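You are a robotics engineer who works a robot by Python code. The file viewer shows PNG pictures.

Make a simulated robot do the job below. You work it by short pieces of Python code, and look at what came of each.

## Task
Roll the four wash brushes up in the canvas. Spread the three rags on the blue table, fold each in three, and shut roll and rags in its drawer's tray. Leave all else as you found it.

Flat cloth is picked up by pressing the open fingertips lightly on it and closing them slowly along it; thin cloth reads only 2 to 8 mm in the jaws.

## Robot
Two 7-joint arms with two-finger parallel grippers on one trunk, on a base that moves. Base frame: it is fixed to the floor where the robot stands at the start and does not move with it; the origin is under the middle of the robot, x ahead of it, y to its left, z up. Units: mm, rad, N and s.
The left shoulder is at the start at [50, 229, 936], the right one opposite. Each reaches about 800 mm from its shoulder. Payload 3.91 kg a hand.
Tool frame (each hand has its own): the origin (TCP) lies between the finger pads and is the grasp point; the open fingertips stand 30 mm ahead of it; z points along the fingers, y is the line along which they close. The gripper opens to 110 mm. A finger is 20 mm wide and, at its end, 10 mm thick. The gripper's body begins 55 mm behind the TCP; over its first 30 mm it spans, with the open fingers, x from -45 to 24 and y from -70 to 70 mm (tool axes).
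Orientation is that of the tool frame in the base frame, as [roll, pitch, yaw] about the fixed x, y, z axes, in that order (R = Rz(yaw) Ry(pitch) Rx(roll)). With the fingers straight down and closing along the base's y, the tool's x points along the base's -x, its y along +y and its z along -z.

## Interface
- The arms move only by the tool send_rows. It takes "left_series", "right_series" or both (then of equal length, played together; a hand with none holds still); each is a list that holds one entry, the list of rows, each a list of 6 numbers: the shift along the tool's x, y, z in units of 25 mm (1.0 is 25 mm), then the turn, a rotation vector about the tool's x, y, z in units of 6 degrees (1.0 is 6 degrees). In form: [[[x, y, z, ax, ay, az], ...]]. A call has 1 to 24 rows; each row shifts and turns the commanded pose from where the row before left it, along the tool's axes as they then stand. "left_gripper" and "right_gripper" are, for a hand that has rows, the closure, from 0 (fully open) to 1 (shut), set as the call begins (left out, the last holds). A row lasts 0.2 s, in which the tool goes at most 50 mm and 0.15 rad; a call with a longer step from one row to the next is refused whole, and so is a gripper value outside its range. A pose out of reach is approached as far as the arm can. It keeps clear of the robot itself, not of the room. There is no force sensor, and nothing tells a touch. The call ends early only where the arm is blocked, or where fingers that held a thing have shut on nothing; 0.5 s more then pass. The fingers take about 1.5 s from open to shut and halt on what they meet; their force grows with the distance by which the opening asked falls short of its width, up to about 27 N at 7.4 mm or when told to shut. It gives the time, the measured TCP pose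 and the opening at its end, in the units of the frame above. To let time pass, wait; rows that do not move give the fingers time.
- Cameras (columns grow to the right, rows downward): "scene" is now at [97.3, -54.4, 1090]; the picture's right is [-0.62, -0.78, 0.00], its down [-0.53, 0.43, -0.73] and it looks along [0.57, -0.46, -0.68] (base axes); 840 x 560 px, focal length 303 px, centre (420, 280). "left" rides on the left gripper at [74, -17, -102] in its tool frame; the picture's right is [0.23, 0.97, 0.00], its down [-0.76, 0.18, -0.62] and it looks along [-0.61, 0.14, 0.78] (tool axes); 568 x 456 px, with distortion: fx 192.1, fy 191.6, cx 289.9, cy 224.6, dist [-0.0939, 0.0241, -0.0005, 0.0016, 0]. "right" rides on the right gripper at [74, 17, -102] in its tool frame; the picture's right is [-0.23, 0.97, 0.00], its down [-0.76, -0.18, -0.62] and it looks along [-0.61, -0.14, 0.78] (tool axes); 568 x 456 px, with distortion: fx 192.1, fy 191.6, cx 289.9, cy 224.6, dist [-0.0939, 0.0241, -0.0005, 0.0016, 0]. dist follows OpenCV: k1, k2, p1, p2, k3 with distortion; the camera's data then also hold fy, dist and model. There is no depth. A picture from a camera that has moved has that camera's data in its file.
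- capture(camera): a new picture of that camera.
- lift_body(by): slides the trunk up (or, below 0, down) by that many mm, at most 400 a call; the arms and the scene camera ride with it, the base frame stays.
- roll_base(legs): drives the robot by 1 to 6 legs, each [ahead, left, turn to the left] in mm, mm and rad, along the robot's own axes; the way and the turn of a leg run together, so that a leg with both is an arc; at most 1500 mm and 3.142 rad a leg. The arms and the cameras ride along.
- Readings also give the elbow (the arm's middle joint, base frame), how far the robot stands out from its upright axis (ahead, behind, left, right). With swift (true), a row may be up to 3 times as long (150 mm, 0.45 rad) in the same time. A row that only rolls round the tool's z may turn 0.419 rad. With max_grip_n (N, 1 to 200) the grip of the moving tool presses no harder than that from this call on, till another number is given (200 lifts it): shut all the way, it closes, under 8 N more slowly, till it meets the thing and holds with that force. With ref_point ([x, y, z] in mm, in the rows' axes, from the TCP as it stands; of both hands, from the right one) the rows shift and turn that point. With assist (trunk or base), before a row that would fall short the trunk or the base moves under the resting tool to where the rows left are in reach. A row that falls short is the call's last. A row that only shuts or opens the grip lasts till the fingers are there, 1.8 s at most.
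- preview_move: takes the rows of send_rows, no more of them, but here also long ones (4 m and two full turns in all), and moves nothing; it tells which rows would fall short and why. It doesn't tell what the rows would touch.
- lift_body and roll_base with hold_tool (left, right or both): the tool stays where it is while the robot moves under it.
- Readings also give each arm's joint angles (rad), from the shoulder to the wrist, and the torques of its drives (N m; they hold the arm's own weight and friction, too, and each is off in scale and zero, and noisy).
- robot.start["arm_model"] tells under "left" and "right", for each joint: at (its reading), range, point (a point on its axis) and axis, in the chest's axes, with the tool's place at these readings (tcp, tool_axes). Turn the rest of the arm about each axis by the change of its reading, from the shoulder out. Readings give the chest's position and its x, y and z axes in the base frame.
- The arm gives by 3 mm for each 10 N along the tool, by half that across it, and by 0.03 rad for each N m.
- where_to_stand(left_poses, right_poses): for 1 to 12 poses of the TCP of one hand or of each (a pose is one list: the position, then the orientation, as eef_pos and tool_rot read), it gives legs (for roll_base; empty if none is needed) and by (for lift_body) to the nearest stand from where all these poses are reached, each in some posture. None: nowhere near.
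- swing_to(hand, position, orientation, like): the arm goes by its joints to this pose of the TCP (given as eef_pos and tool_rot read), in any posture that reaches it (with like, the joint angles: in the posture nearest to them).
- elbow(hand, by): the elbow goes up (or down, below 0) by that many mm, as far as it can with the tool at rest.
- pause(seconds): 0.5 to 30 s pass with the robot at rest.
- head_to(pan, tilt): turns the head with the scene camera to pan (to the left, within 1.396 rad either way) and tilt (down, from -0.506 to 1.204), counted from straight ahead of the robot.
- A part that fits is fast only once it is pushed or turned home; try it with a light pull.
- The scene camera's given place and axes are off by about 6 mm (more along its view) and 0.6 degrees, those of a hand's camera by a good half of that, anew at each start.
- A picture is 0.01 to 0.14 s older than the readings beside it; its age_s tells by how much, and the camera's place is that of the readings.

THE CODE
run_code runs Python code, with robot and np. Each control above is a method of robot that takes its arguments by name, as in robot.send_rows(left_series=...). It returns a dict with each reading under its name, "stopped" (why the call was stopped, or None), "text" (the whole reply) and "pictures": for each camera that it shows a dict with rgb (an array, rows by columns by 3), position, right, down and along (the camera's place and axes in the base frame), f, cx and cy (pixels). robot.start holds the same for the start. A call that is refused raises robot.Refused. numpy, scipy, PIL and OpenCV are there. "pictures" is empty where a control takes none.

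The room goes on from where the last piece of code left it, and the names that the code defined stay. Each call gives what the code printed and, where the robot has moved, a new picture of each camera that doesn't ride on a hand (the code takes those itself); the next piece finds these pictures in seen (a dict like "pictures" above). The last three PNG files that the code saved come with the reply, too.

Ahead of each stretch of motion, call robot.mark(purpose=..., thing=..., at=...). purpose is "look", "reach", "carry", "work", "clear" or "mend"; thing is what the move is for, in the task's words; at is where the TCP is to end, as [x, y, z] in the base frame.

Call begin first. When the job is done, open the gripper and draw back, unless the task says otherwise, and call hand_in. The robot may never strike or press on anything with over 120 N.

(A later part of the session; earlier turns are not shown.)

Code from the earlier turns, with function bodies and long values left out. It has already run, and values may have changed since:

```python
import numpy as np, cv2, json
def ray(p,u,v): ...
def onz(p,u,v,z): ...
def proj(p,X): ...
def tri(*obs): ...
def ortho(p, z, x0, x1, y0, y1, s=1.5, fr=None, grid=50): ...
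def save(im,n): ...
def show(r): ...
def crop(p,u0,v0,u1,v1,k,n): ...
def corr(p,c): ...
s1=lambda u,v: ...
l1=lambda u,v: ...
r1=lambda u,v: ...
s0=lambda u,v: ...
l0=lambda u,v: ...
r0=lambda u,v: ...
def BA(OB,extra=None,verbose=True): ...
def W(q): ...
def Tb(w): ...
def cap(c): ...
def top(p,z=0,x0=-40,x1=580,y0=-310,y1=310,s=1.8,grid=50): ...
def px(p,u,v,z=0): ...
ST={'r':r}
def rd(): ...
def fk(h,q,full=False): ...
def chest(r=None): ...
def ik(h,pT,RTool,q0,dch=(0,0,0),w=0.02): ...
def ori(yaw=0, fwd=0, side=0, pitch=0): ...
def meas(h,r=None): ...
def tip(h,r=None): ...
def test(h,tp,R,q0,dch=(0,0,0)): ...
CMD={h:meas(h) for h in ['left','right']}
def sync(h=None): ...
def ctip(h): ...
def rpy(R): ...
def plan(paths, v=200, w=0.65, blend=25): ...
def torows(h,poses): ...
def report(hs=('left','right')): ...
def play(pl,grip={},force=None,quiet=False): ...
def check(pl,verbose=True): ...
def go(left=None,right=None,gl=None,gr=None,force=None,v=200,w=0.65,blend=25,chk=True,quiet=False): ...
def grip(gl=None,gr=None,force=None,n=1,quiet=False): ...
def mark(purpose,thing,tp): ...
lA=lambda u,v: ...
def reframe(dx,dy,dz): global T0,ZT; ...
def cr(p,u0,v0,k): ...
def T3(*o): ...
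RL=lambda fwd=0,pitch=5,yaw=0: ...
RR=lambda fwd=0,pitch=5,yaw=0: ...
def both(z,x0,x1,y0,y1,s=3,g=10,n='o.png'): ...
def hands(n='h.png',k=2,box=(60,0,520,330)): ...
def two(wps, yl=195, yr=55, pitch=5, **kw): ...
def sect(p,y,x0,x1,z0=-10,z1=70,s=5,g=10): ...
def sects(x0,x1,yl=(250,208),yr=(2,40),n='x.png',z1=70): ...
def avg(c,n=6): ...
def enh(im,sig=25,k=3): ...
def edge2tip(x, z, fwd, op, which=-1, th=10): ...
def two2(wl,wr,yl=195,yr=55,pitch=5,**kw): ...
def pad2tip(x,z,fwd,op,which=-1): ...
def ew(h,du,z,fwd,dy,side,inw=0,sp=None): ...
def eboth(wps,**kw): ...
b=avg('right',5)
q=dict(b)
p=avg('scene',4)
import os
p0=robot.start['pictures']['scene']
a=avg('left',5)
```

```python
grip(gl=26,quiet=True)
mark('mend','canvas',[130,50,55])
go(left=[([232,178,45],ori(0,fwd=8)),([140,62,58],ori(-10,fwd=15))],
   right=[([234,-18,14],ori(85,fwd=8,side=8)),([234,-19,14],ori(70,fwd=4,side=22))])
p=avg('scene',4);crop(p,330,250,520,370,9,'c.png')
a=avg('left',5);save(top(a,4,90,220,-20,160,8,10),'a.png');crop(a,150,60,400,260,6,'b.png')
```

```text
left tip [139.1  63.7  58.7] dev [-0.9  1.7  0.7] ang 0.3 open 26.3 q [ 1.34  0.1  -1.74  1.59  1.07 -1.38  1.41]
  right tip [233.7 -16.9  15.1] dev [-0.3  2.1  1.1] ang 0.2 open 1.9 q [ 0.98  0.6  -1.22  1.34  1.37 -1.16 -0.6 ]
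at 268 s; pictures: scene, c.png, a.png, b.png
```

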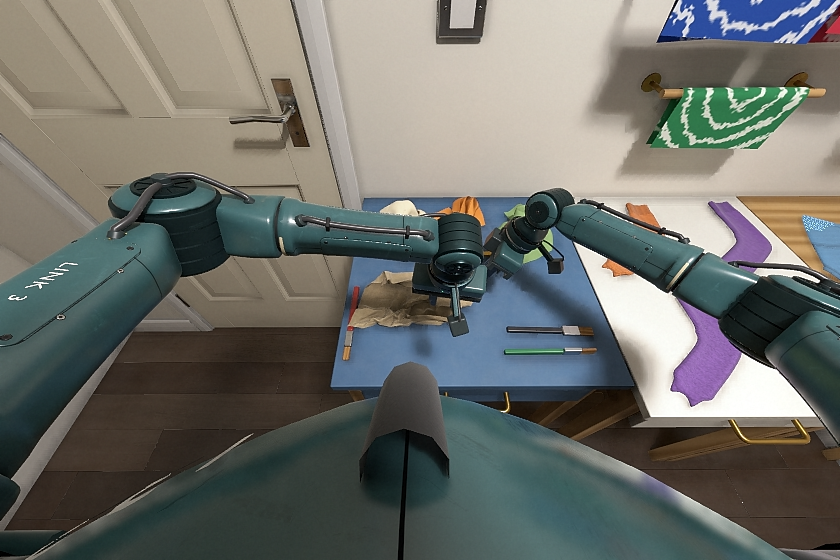

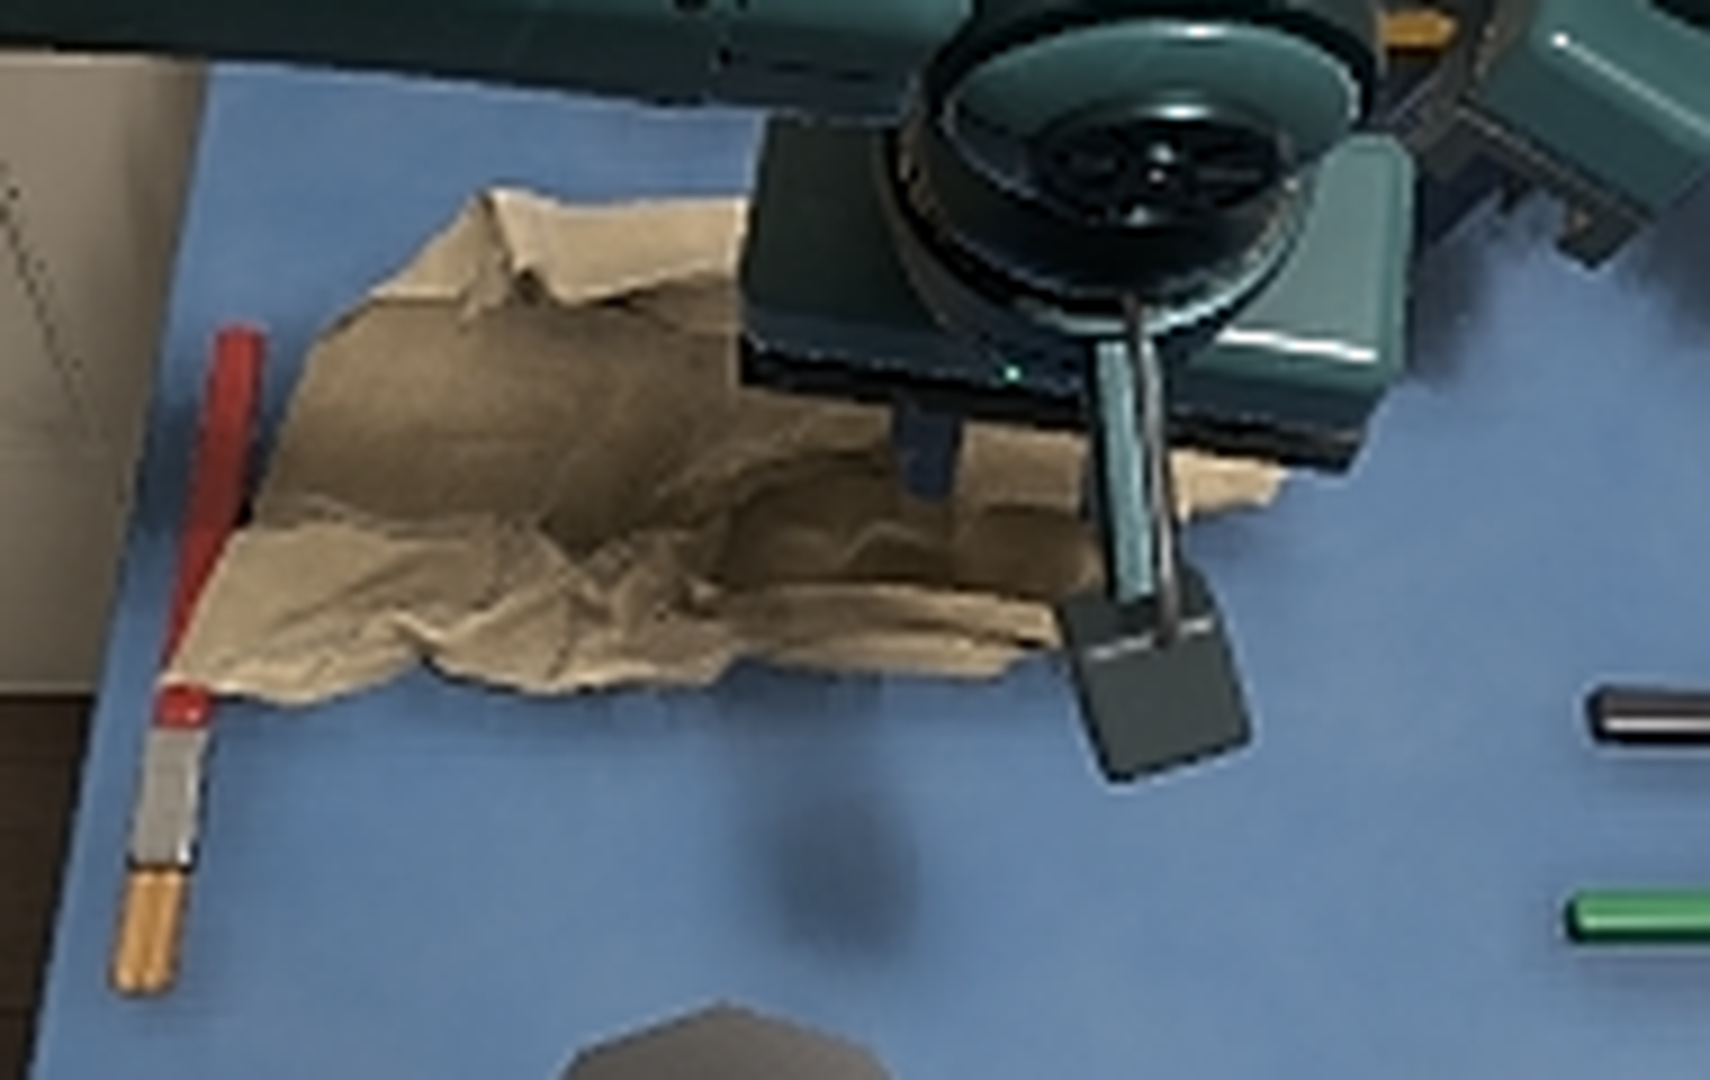

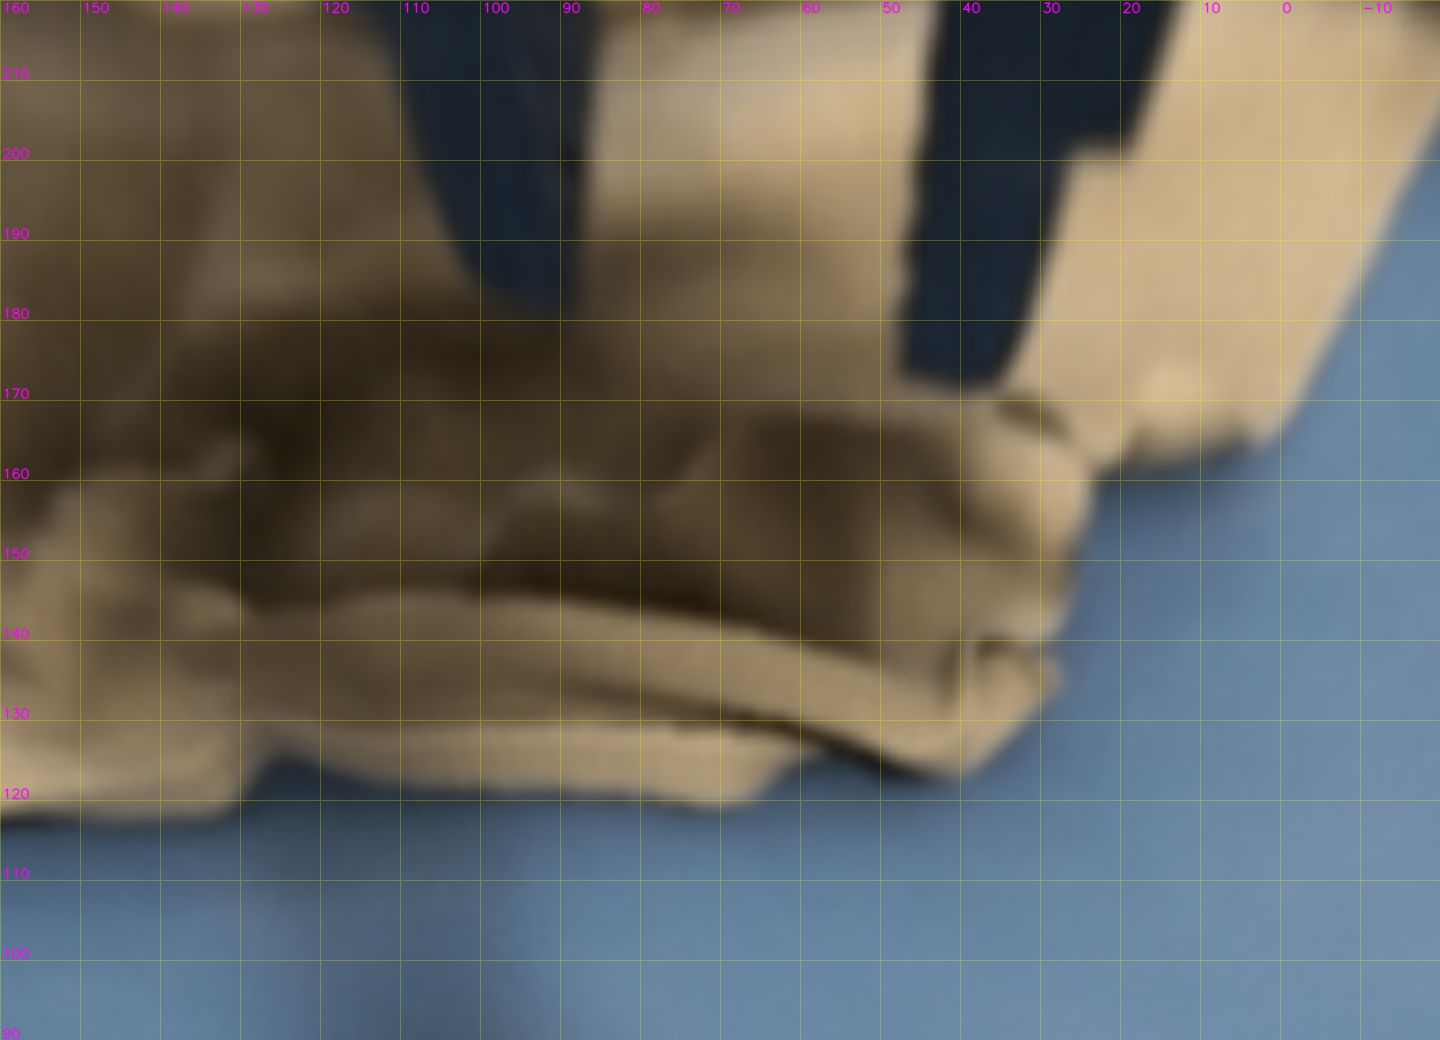

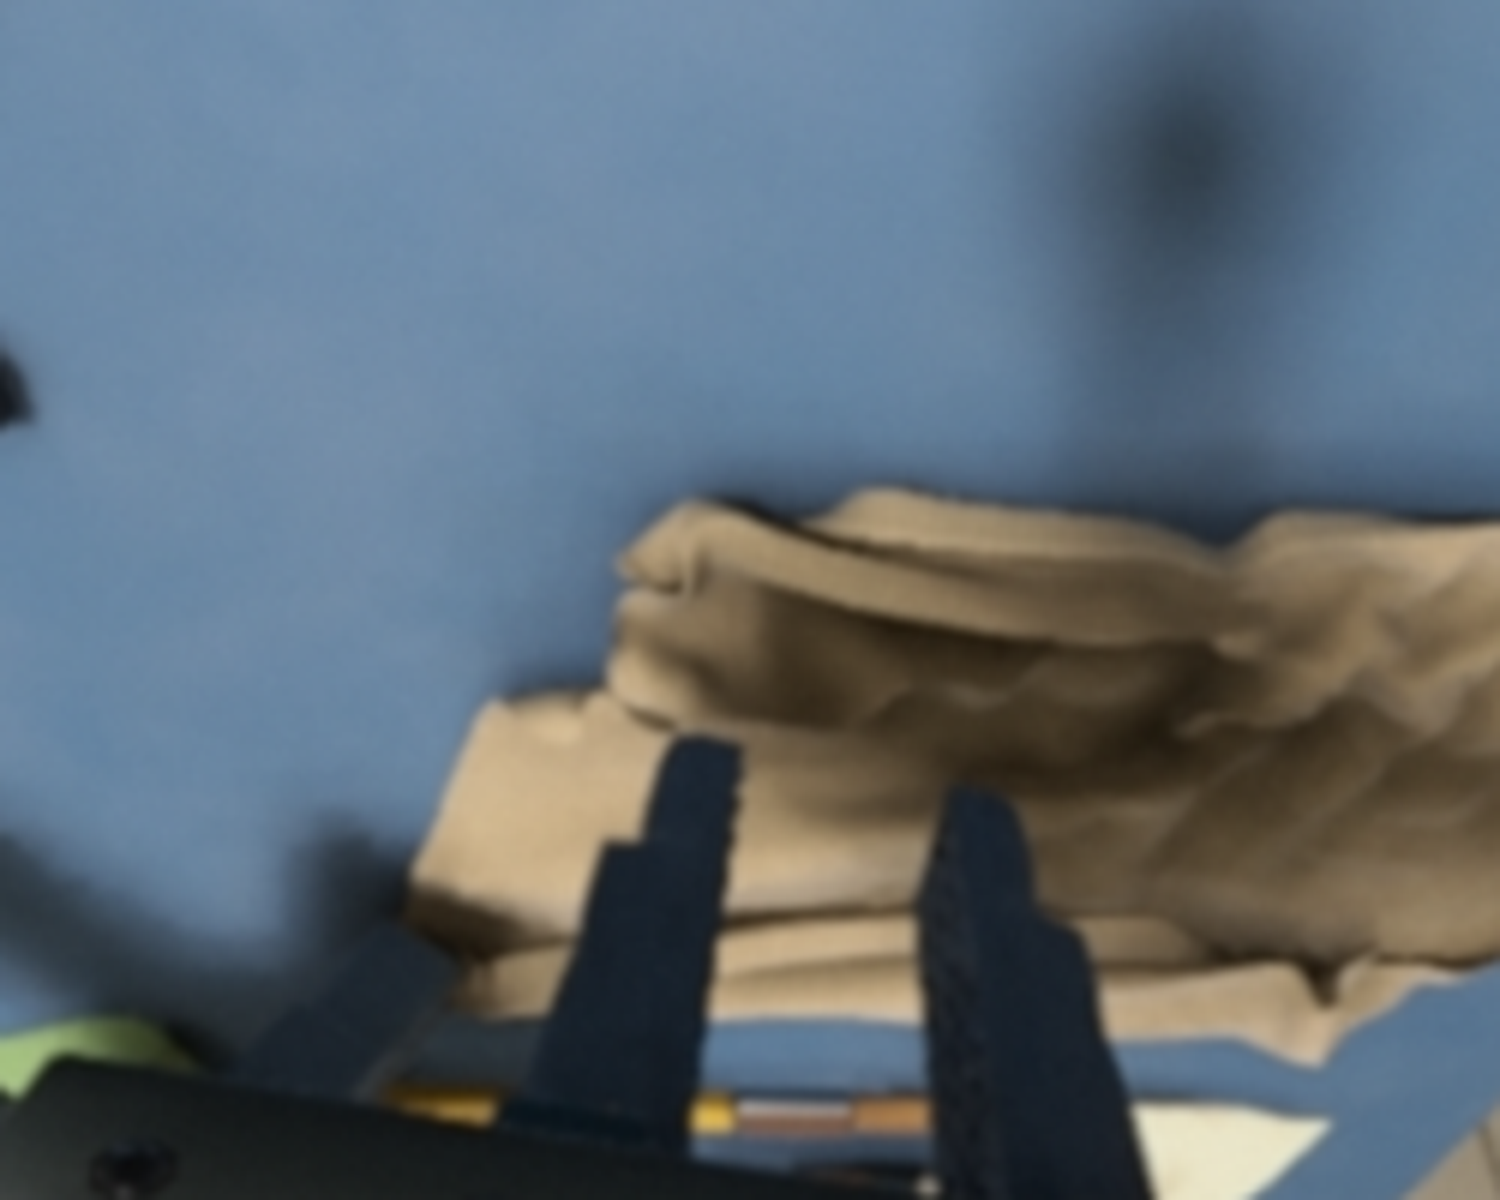

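```python
Rq=ori(-10,fwd=12)
go(left=[([127,58,25],Rq),([127,58,0.5],Rq,70)],gl=30,quiet=False)
grip(gl=0,force=20)
mark('mend','canvas',[170,150,250])
go(left=[([130,62,60],ori(-15,fwd=14)),([160,130,200],ori(-50,fwd=22,side=-12)),([175,150,262],ori(-70,fwd=25,side=-18))],
   right=[([232,-16,70],ori(65,fwd=6,side=22)),([200,10,205],ori(35,fwd=20,side=25)),([175,24,262],ori(15,fwd=25,side=28))],v=150,blend=40)
p=avg('scene',5);a=avg('left',5);b=avg('right',5)
def gam(p,g=.65,flip=False):
    q=dict(p);im=p['rgb'][::-1,::-1] if flip else p['rgb'];q['rgb']=(255*(im/255.)**g).astype(np.uint8);return q
crop(gam(p),320,160,530,310,8,'c.png')
save(np.hstack([gam(a,flip=True)['rgb'],gam(b,flip=True)['rgb']])[150:].repeat(2,0).repeat(2,1),'h.png')
```

```text
left tip [126.6  58.7   3.3] dev [-0.4  0.7  2.8] ang 0.4 open 30.0 q [ 1.23  0.06 -1.78  1.49  1.02 -1.31  1.38]
  left tip [127.1  58.5   3.3] dev [0.1 0.5 2.8] ang 0.2 open 2.6 q [ 1.23  0.06 -1.78  1.49  1.02 -1.31  1.38]
  left tip [174.5 151.1 262.9] dev [-0.5  1.1  0.9] ang 0.1 open 3.0 q [ 1.72  0.61 -1.58  2.01  1.32 -1.23  0.32]
  right tip [174.6  26.1 263.2] dev [-0.4  2.1  1.2] ang 0.3 open 1.9 q [ 1.17  0.79 -0.98  2.11  1.22 -1.37  1.04]
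at 275 s; pictures: scene, c.png
```

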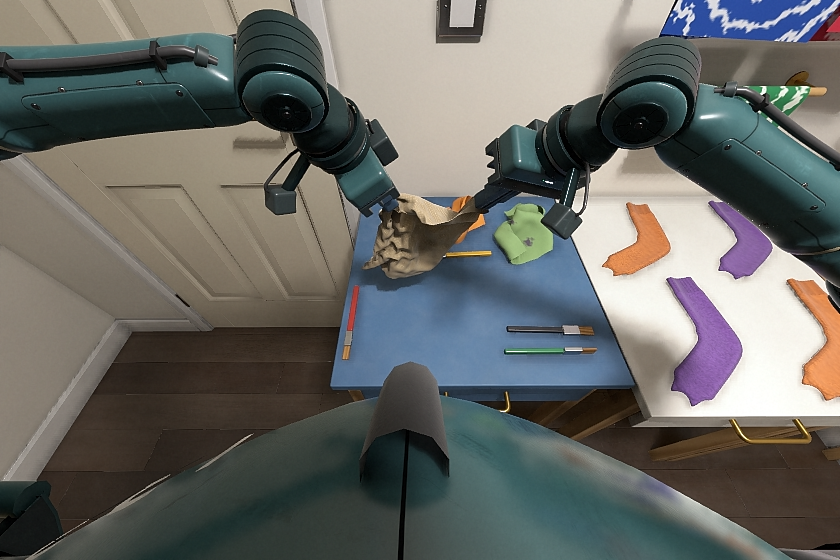

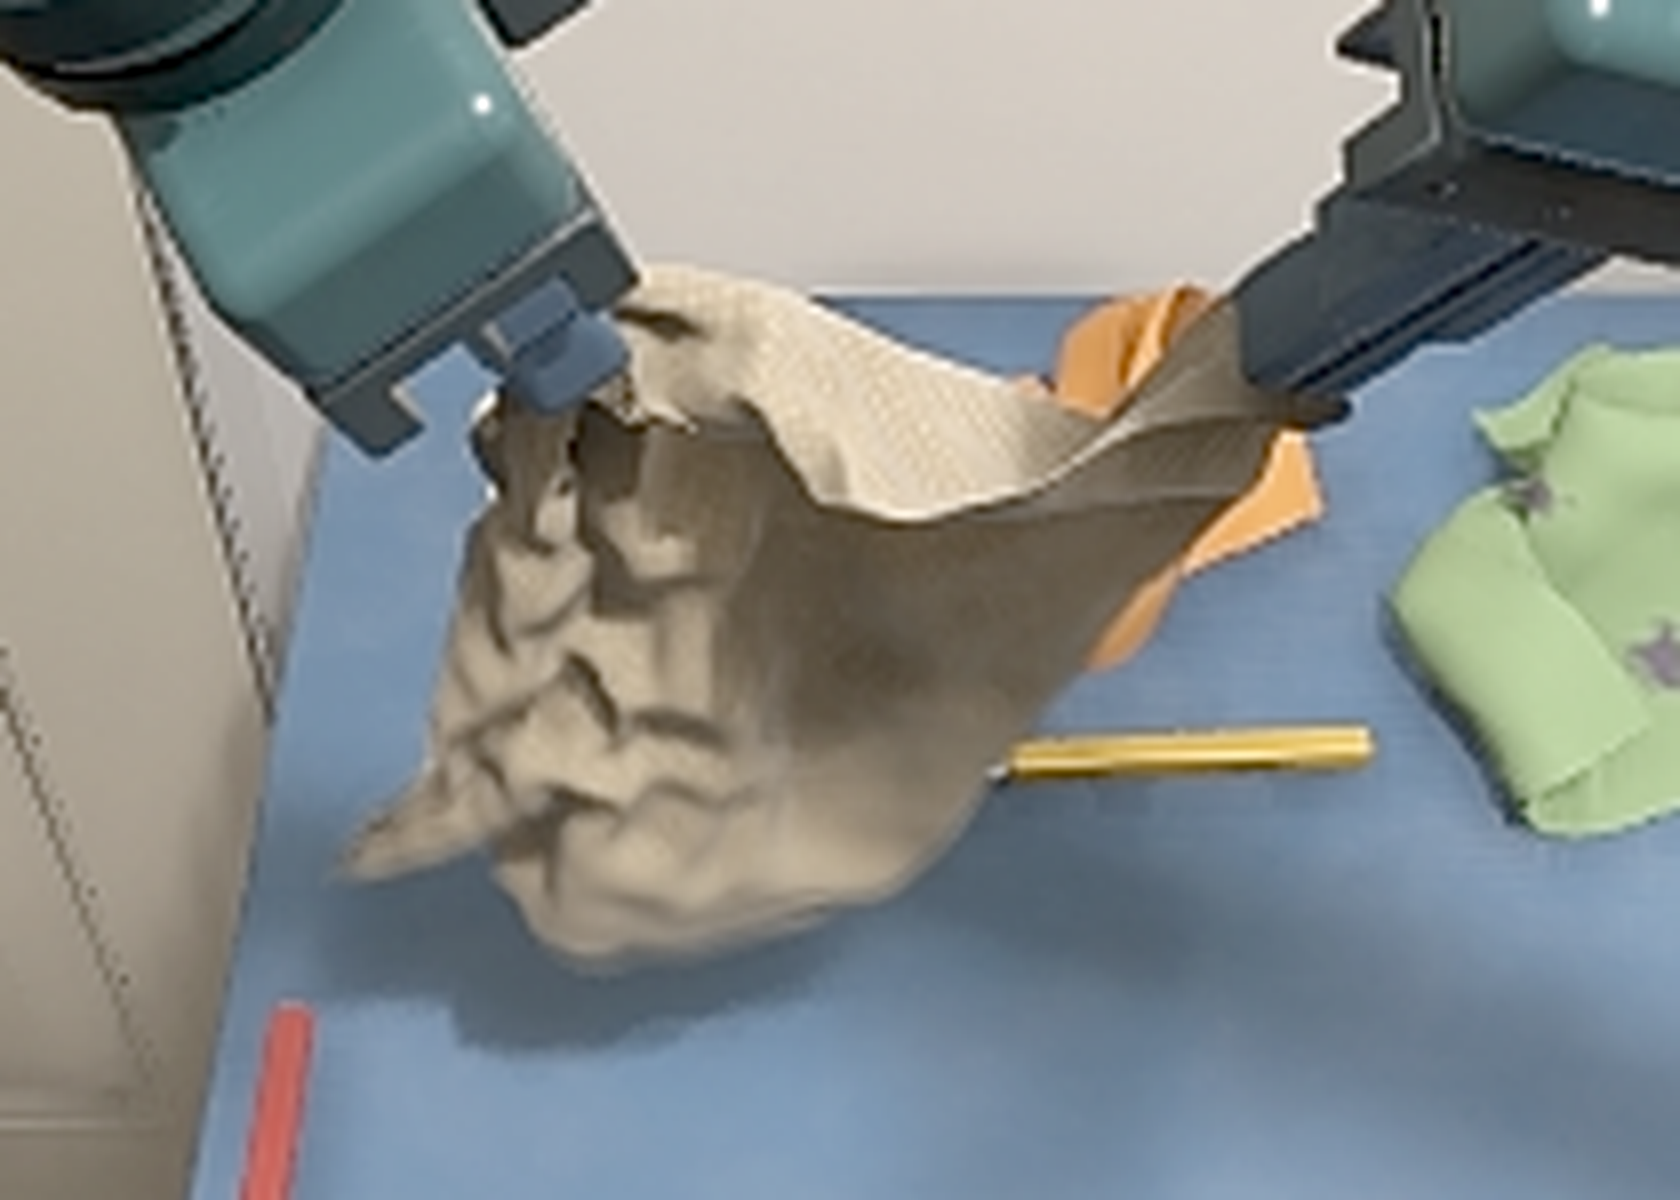

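```python
RLh=CMD['left'][1];RRh=CMD['right'][1]
go(left=[([175,170,262],RLh)],right=[([175,4,262],RRh)],v=40)
p=cap('scene');crop(gam(p),300,160,540,310,7,'c.png')
go(left=[([175,184,262],RLh)],right=[([175,-10,262],RRh)],v=30)
p=cap('scene');crop(gam(p),300,160,540,310,7,'c2.png')
print(ST['r']['left_joint torques'],ST['r']['right_joint torques'])
```

```text
left tip [174.1 171.  262.9] dev [-0.9  1.   0.9] ang 0.2 open 3.0 q [ 1.72  0.67 -1.57  2.04  1.32 -1.23  0.28]
  right tip [174.2   6.5 263.4] dev [-0.8  2.5  1.4] ang 0.2 open 1.9 q [ 1.15  0.85 -0.95  2.12  1.26 -1.35  0.99]
  left tip [174.3 184.6 263.2] dev [-0.7  0.6  1.2] ang 0.2 open 3.0 q [ 1.71  0.72 -1.57  2.06  1.33 -1.22  0.25]
  right tip [174.   -5.6 263.1] dev [-1.   4.4  1.1] ang 0.5 open 1.9 q [ 1.14  0.89 -0.94  2.12  1.28 -1.34  0.96]
[10.48, 1.15, 6.26, -0.39, -0.49, -0.2, 0.01] [11.39, 2.53, 6.07, -0.07, -0.56, 0.02, 0.05]
at 279 s; pictures: scene, c.png, c2.png
```

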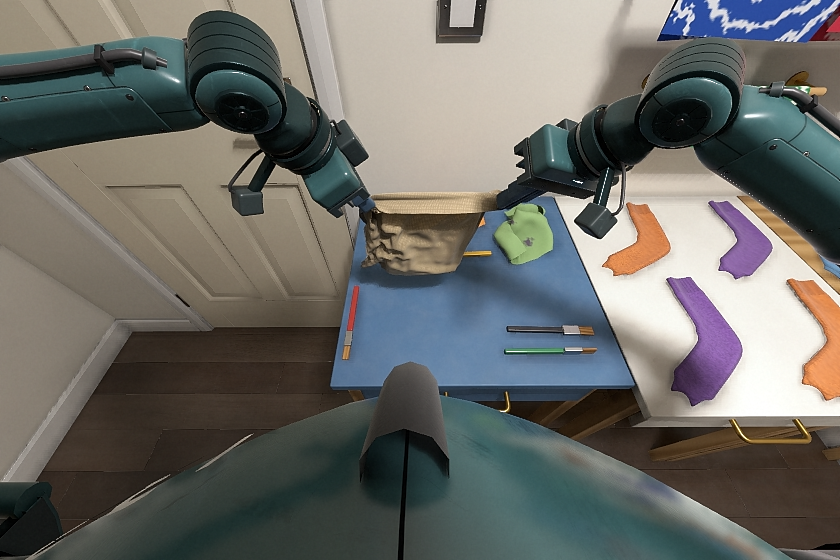

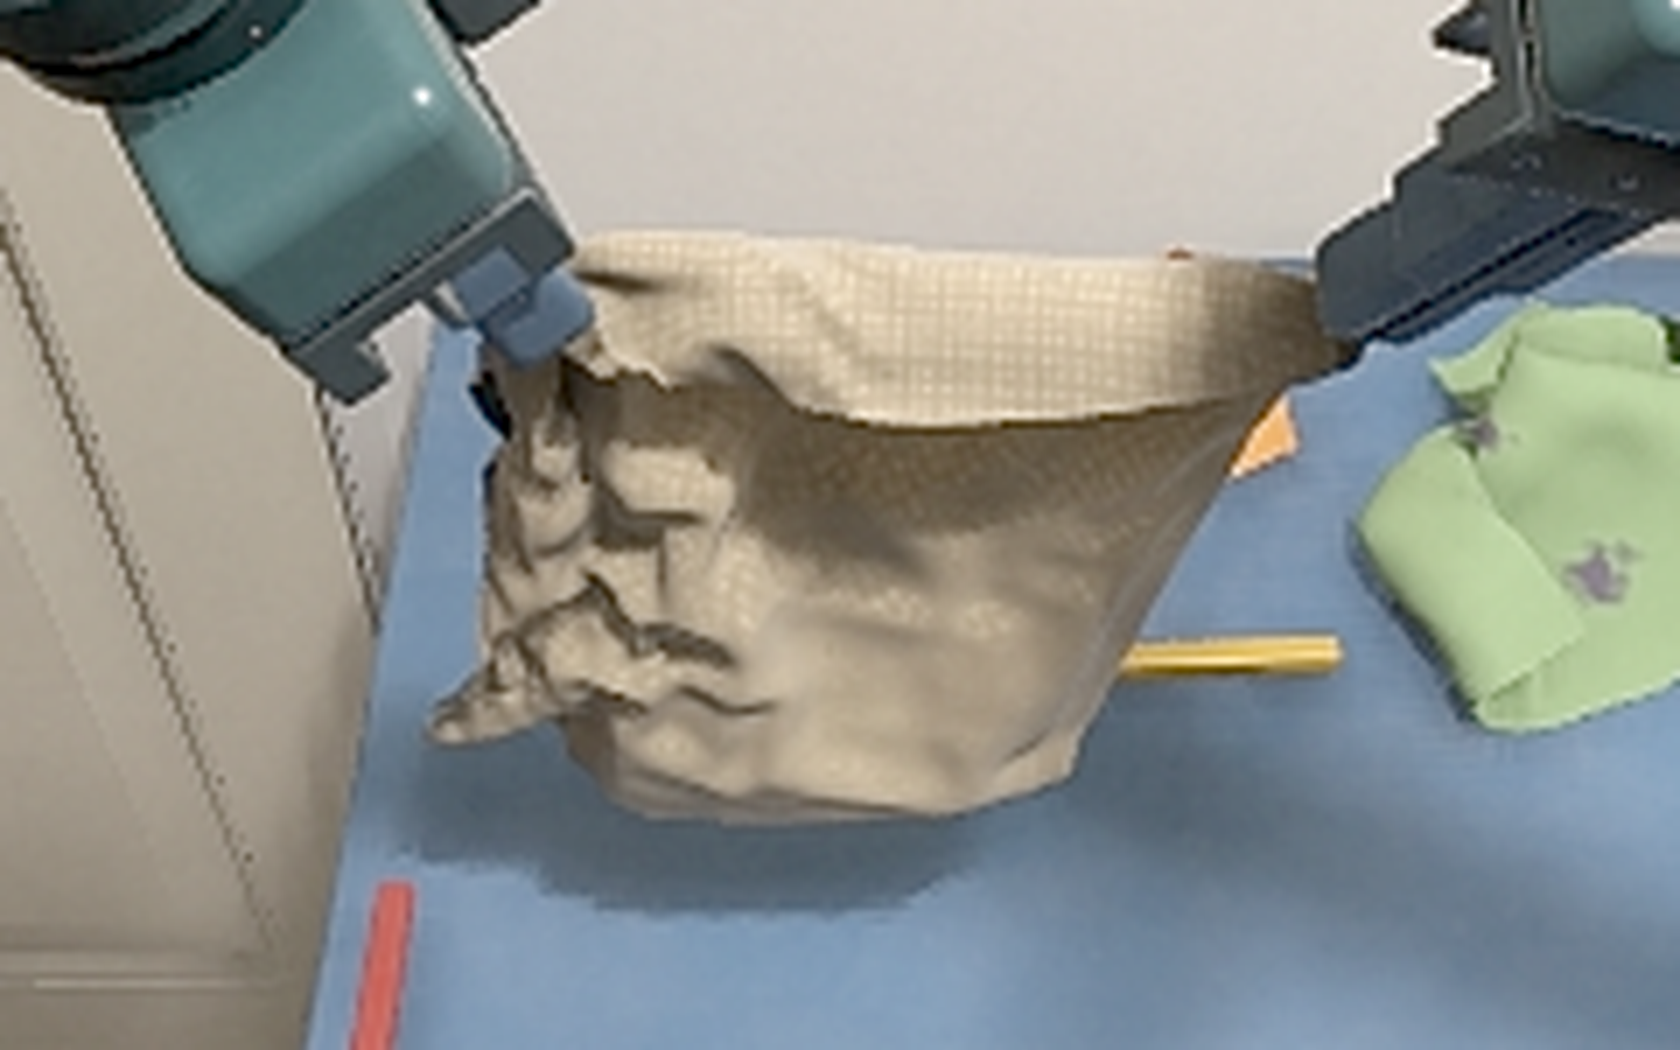

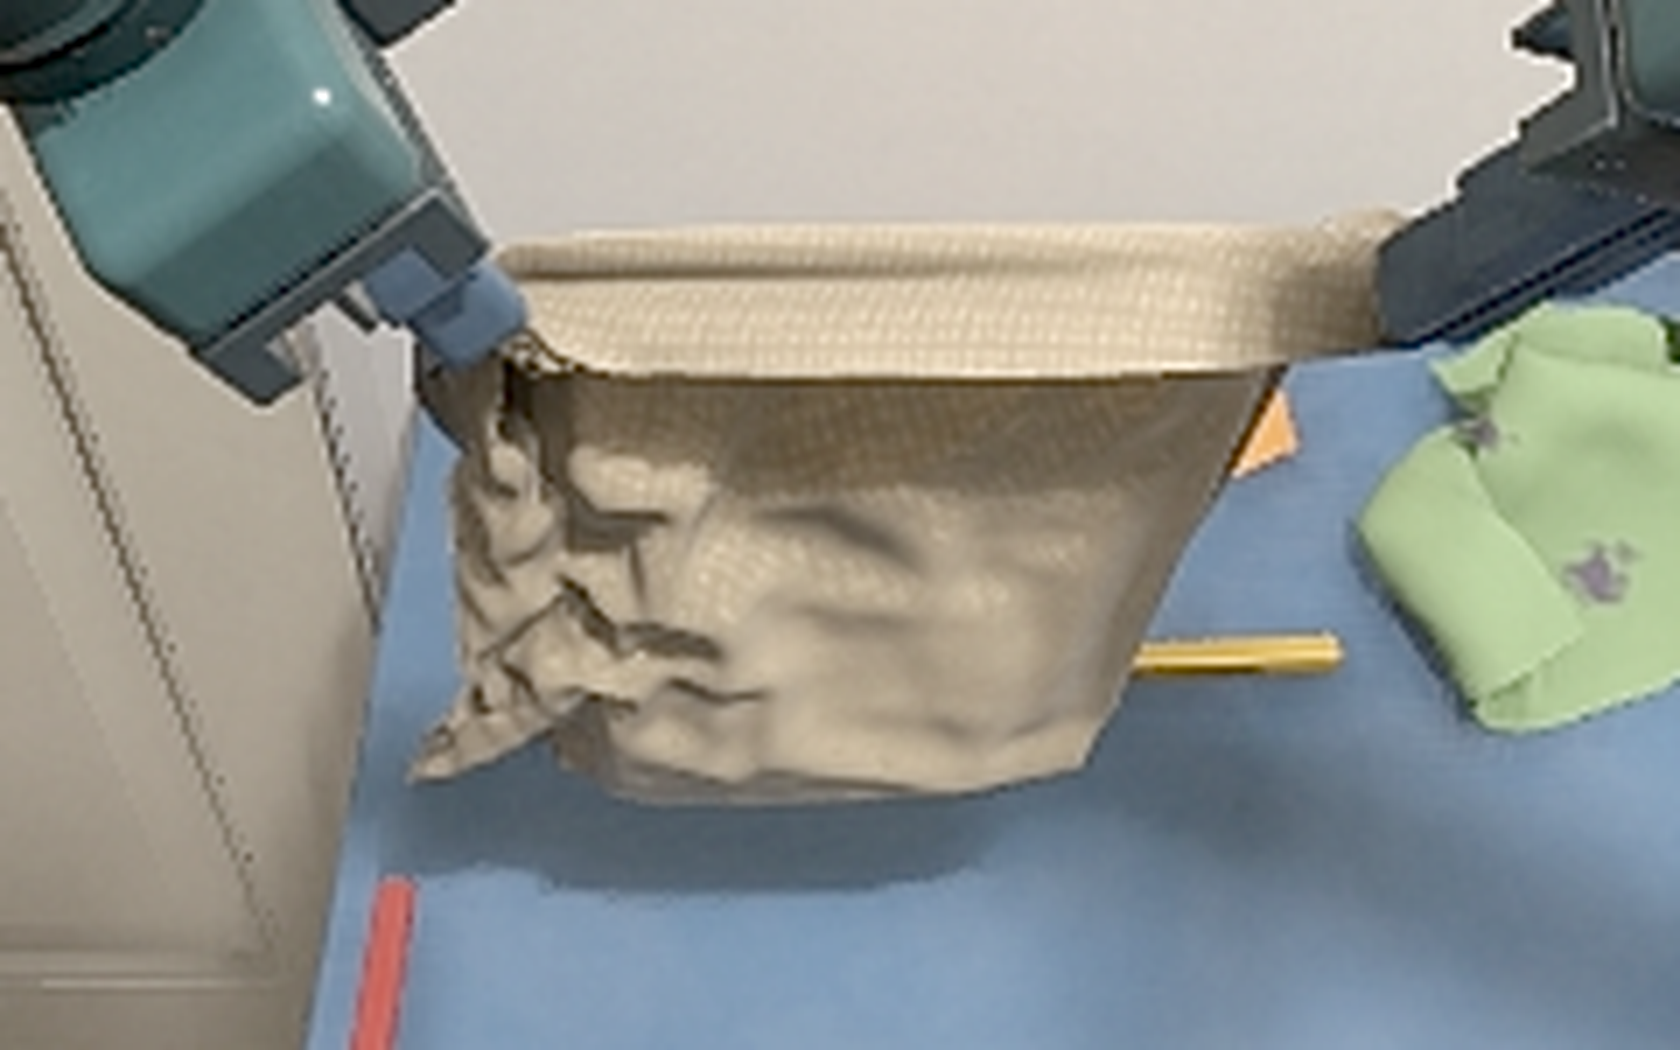

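```python
mark('mend','canvas',[90,195,8])
go(left=[([135,125,250],ori(-35,fwd=22,side=-15)),([92,55,215],ori(0,fwd=18,side=-10)),([90,85,140],ori(0,fwd=14,side=-10)),([88,198,8],ori(0,fwd=6,side=-8))],
   right=[([225,-25,250],ori(50,fwd=22,side=22)),([262,5,215],ori(85,fwd=18,side=15)),([262,38,140],ori(88,fwd=16,side=15)),([262,152,14],ori(88,fwd=14,side=18))],v=160,blend=35)
p=avg('scene',4);crop(p,330,250,520,385,9,'c.png')
hands('h0.png')
```

```text
left tip [ 88.2 200.    8.8] dev [0.2 2.  0.8] ang 0.5 open 3.0 q [ 1.29  0.61 -1.86  1.93  1.08 -1.09  1.47]
  right tip [262.  154.3  14.7] dev [-0.   2.3  0.7] ang 0.2 open 1.9 q [ 1.07  0.16 -1.38  1.14  1.05 -1.06 -0.52]
at 284 s; pictures: scene, c.png, h0.png
```

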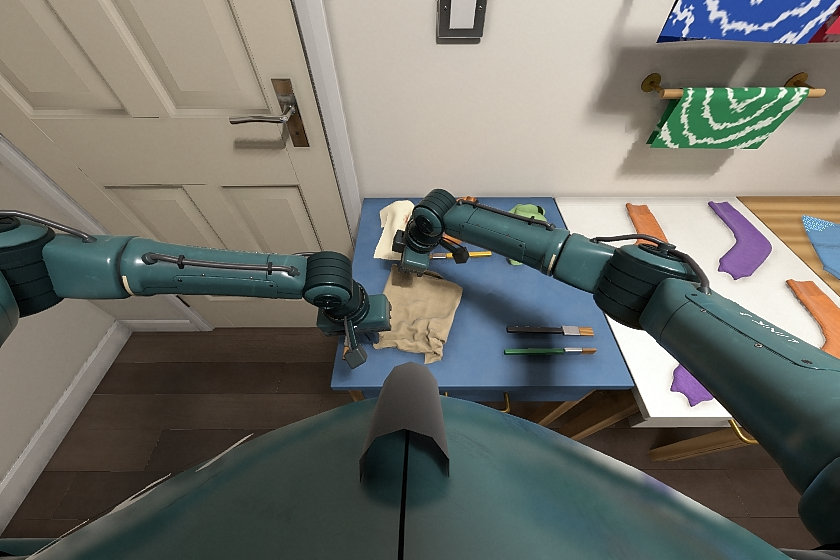

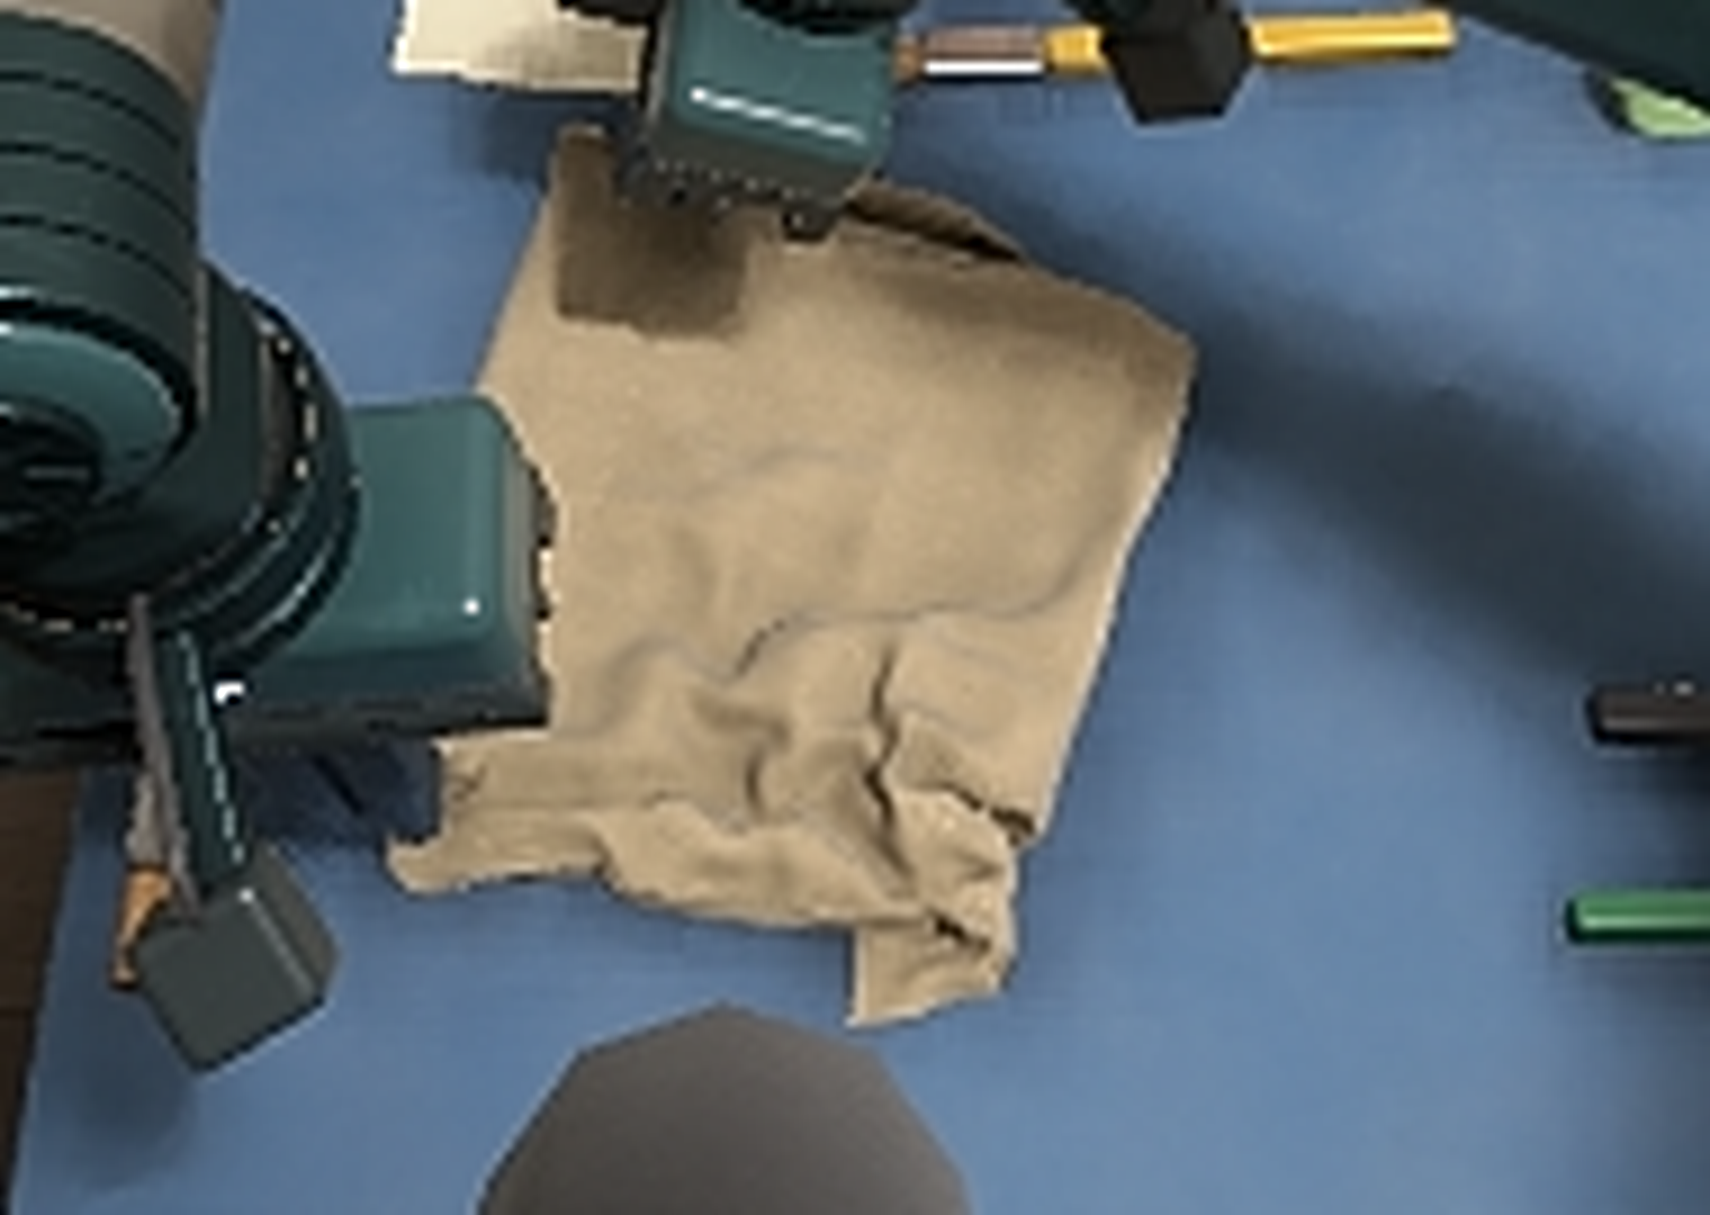

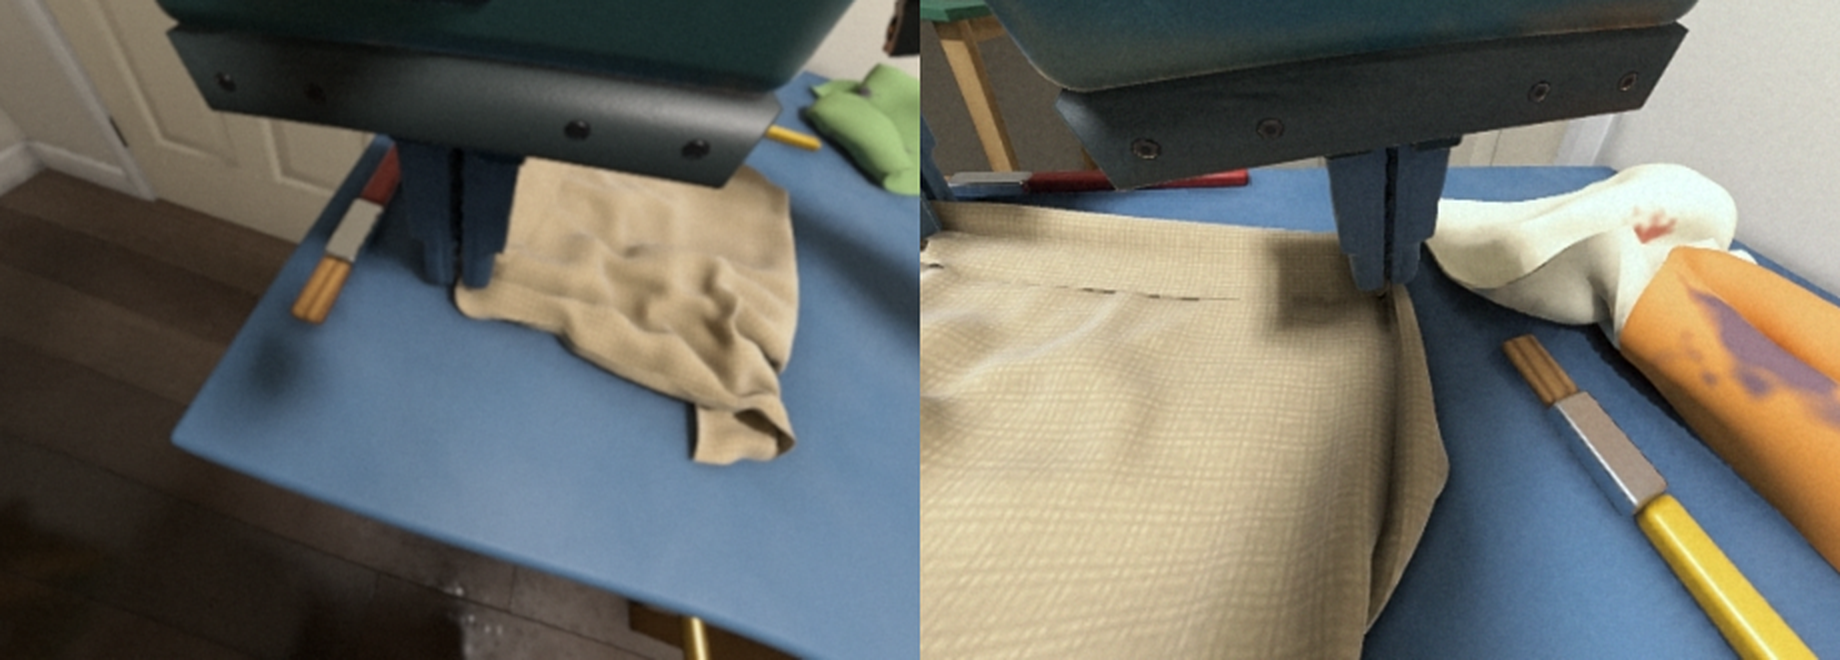

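```python
a=avg('left',4);save(top(a,3,20,140,30,220,8,10),'a.png')
grip(gr=24,quiet=True)
mark('mend','canvas',[50,84,55])
go(right=[([256,146,50],ori(86,fwd=12,side=18)),([52,74,58],ori(75,pitch=12))],gr=26)
b=avg('right',4);save(top(b,3,20,140,30,220,8,10),'b.png')
p=avg('scene',4);crop(p,330,250,520,385,9,'c.png')
```

```text
right tip [52.1 76.8 58.8] dev [0.1 2.8 0.8] ang 0.4 open 26.6 q [ 0.98  0.56 -1.39  2.05  1.04 -1.45  0.12]
at 287 s; pictures: scene, a.png, b.png, c.png
```

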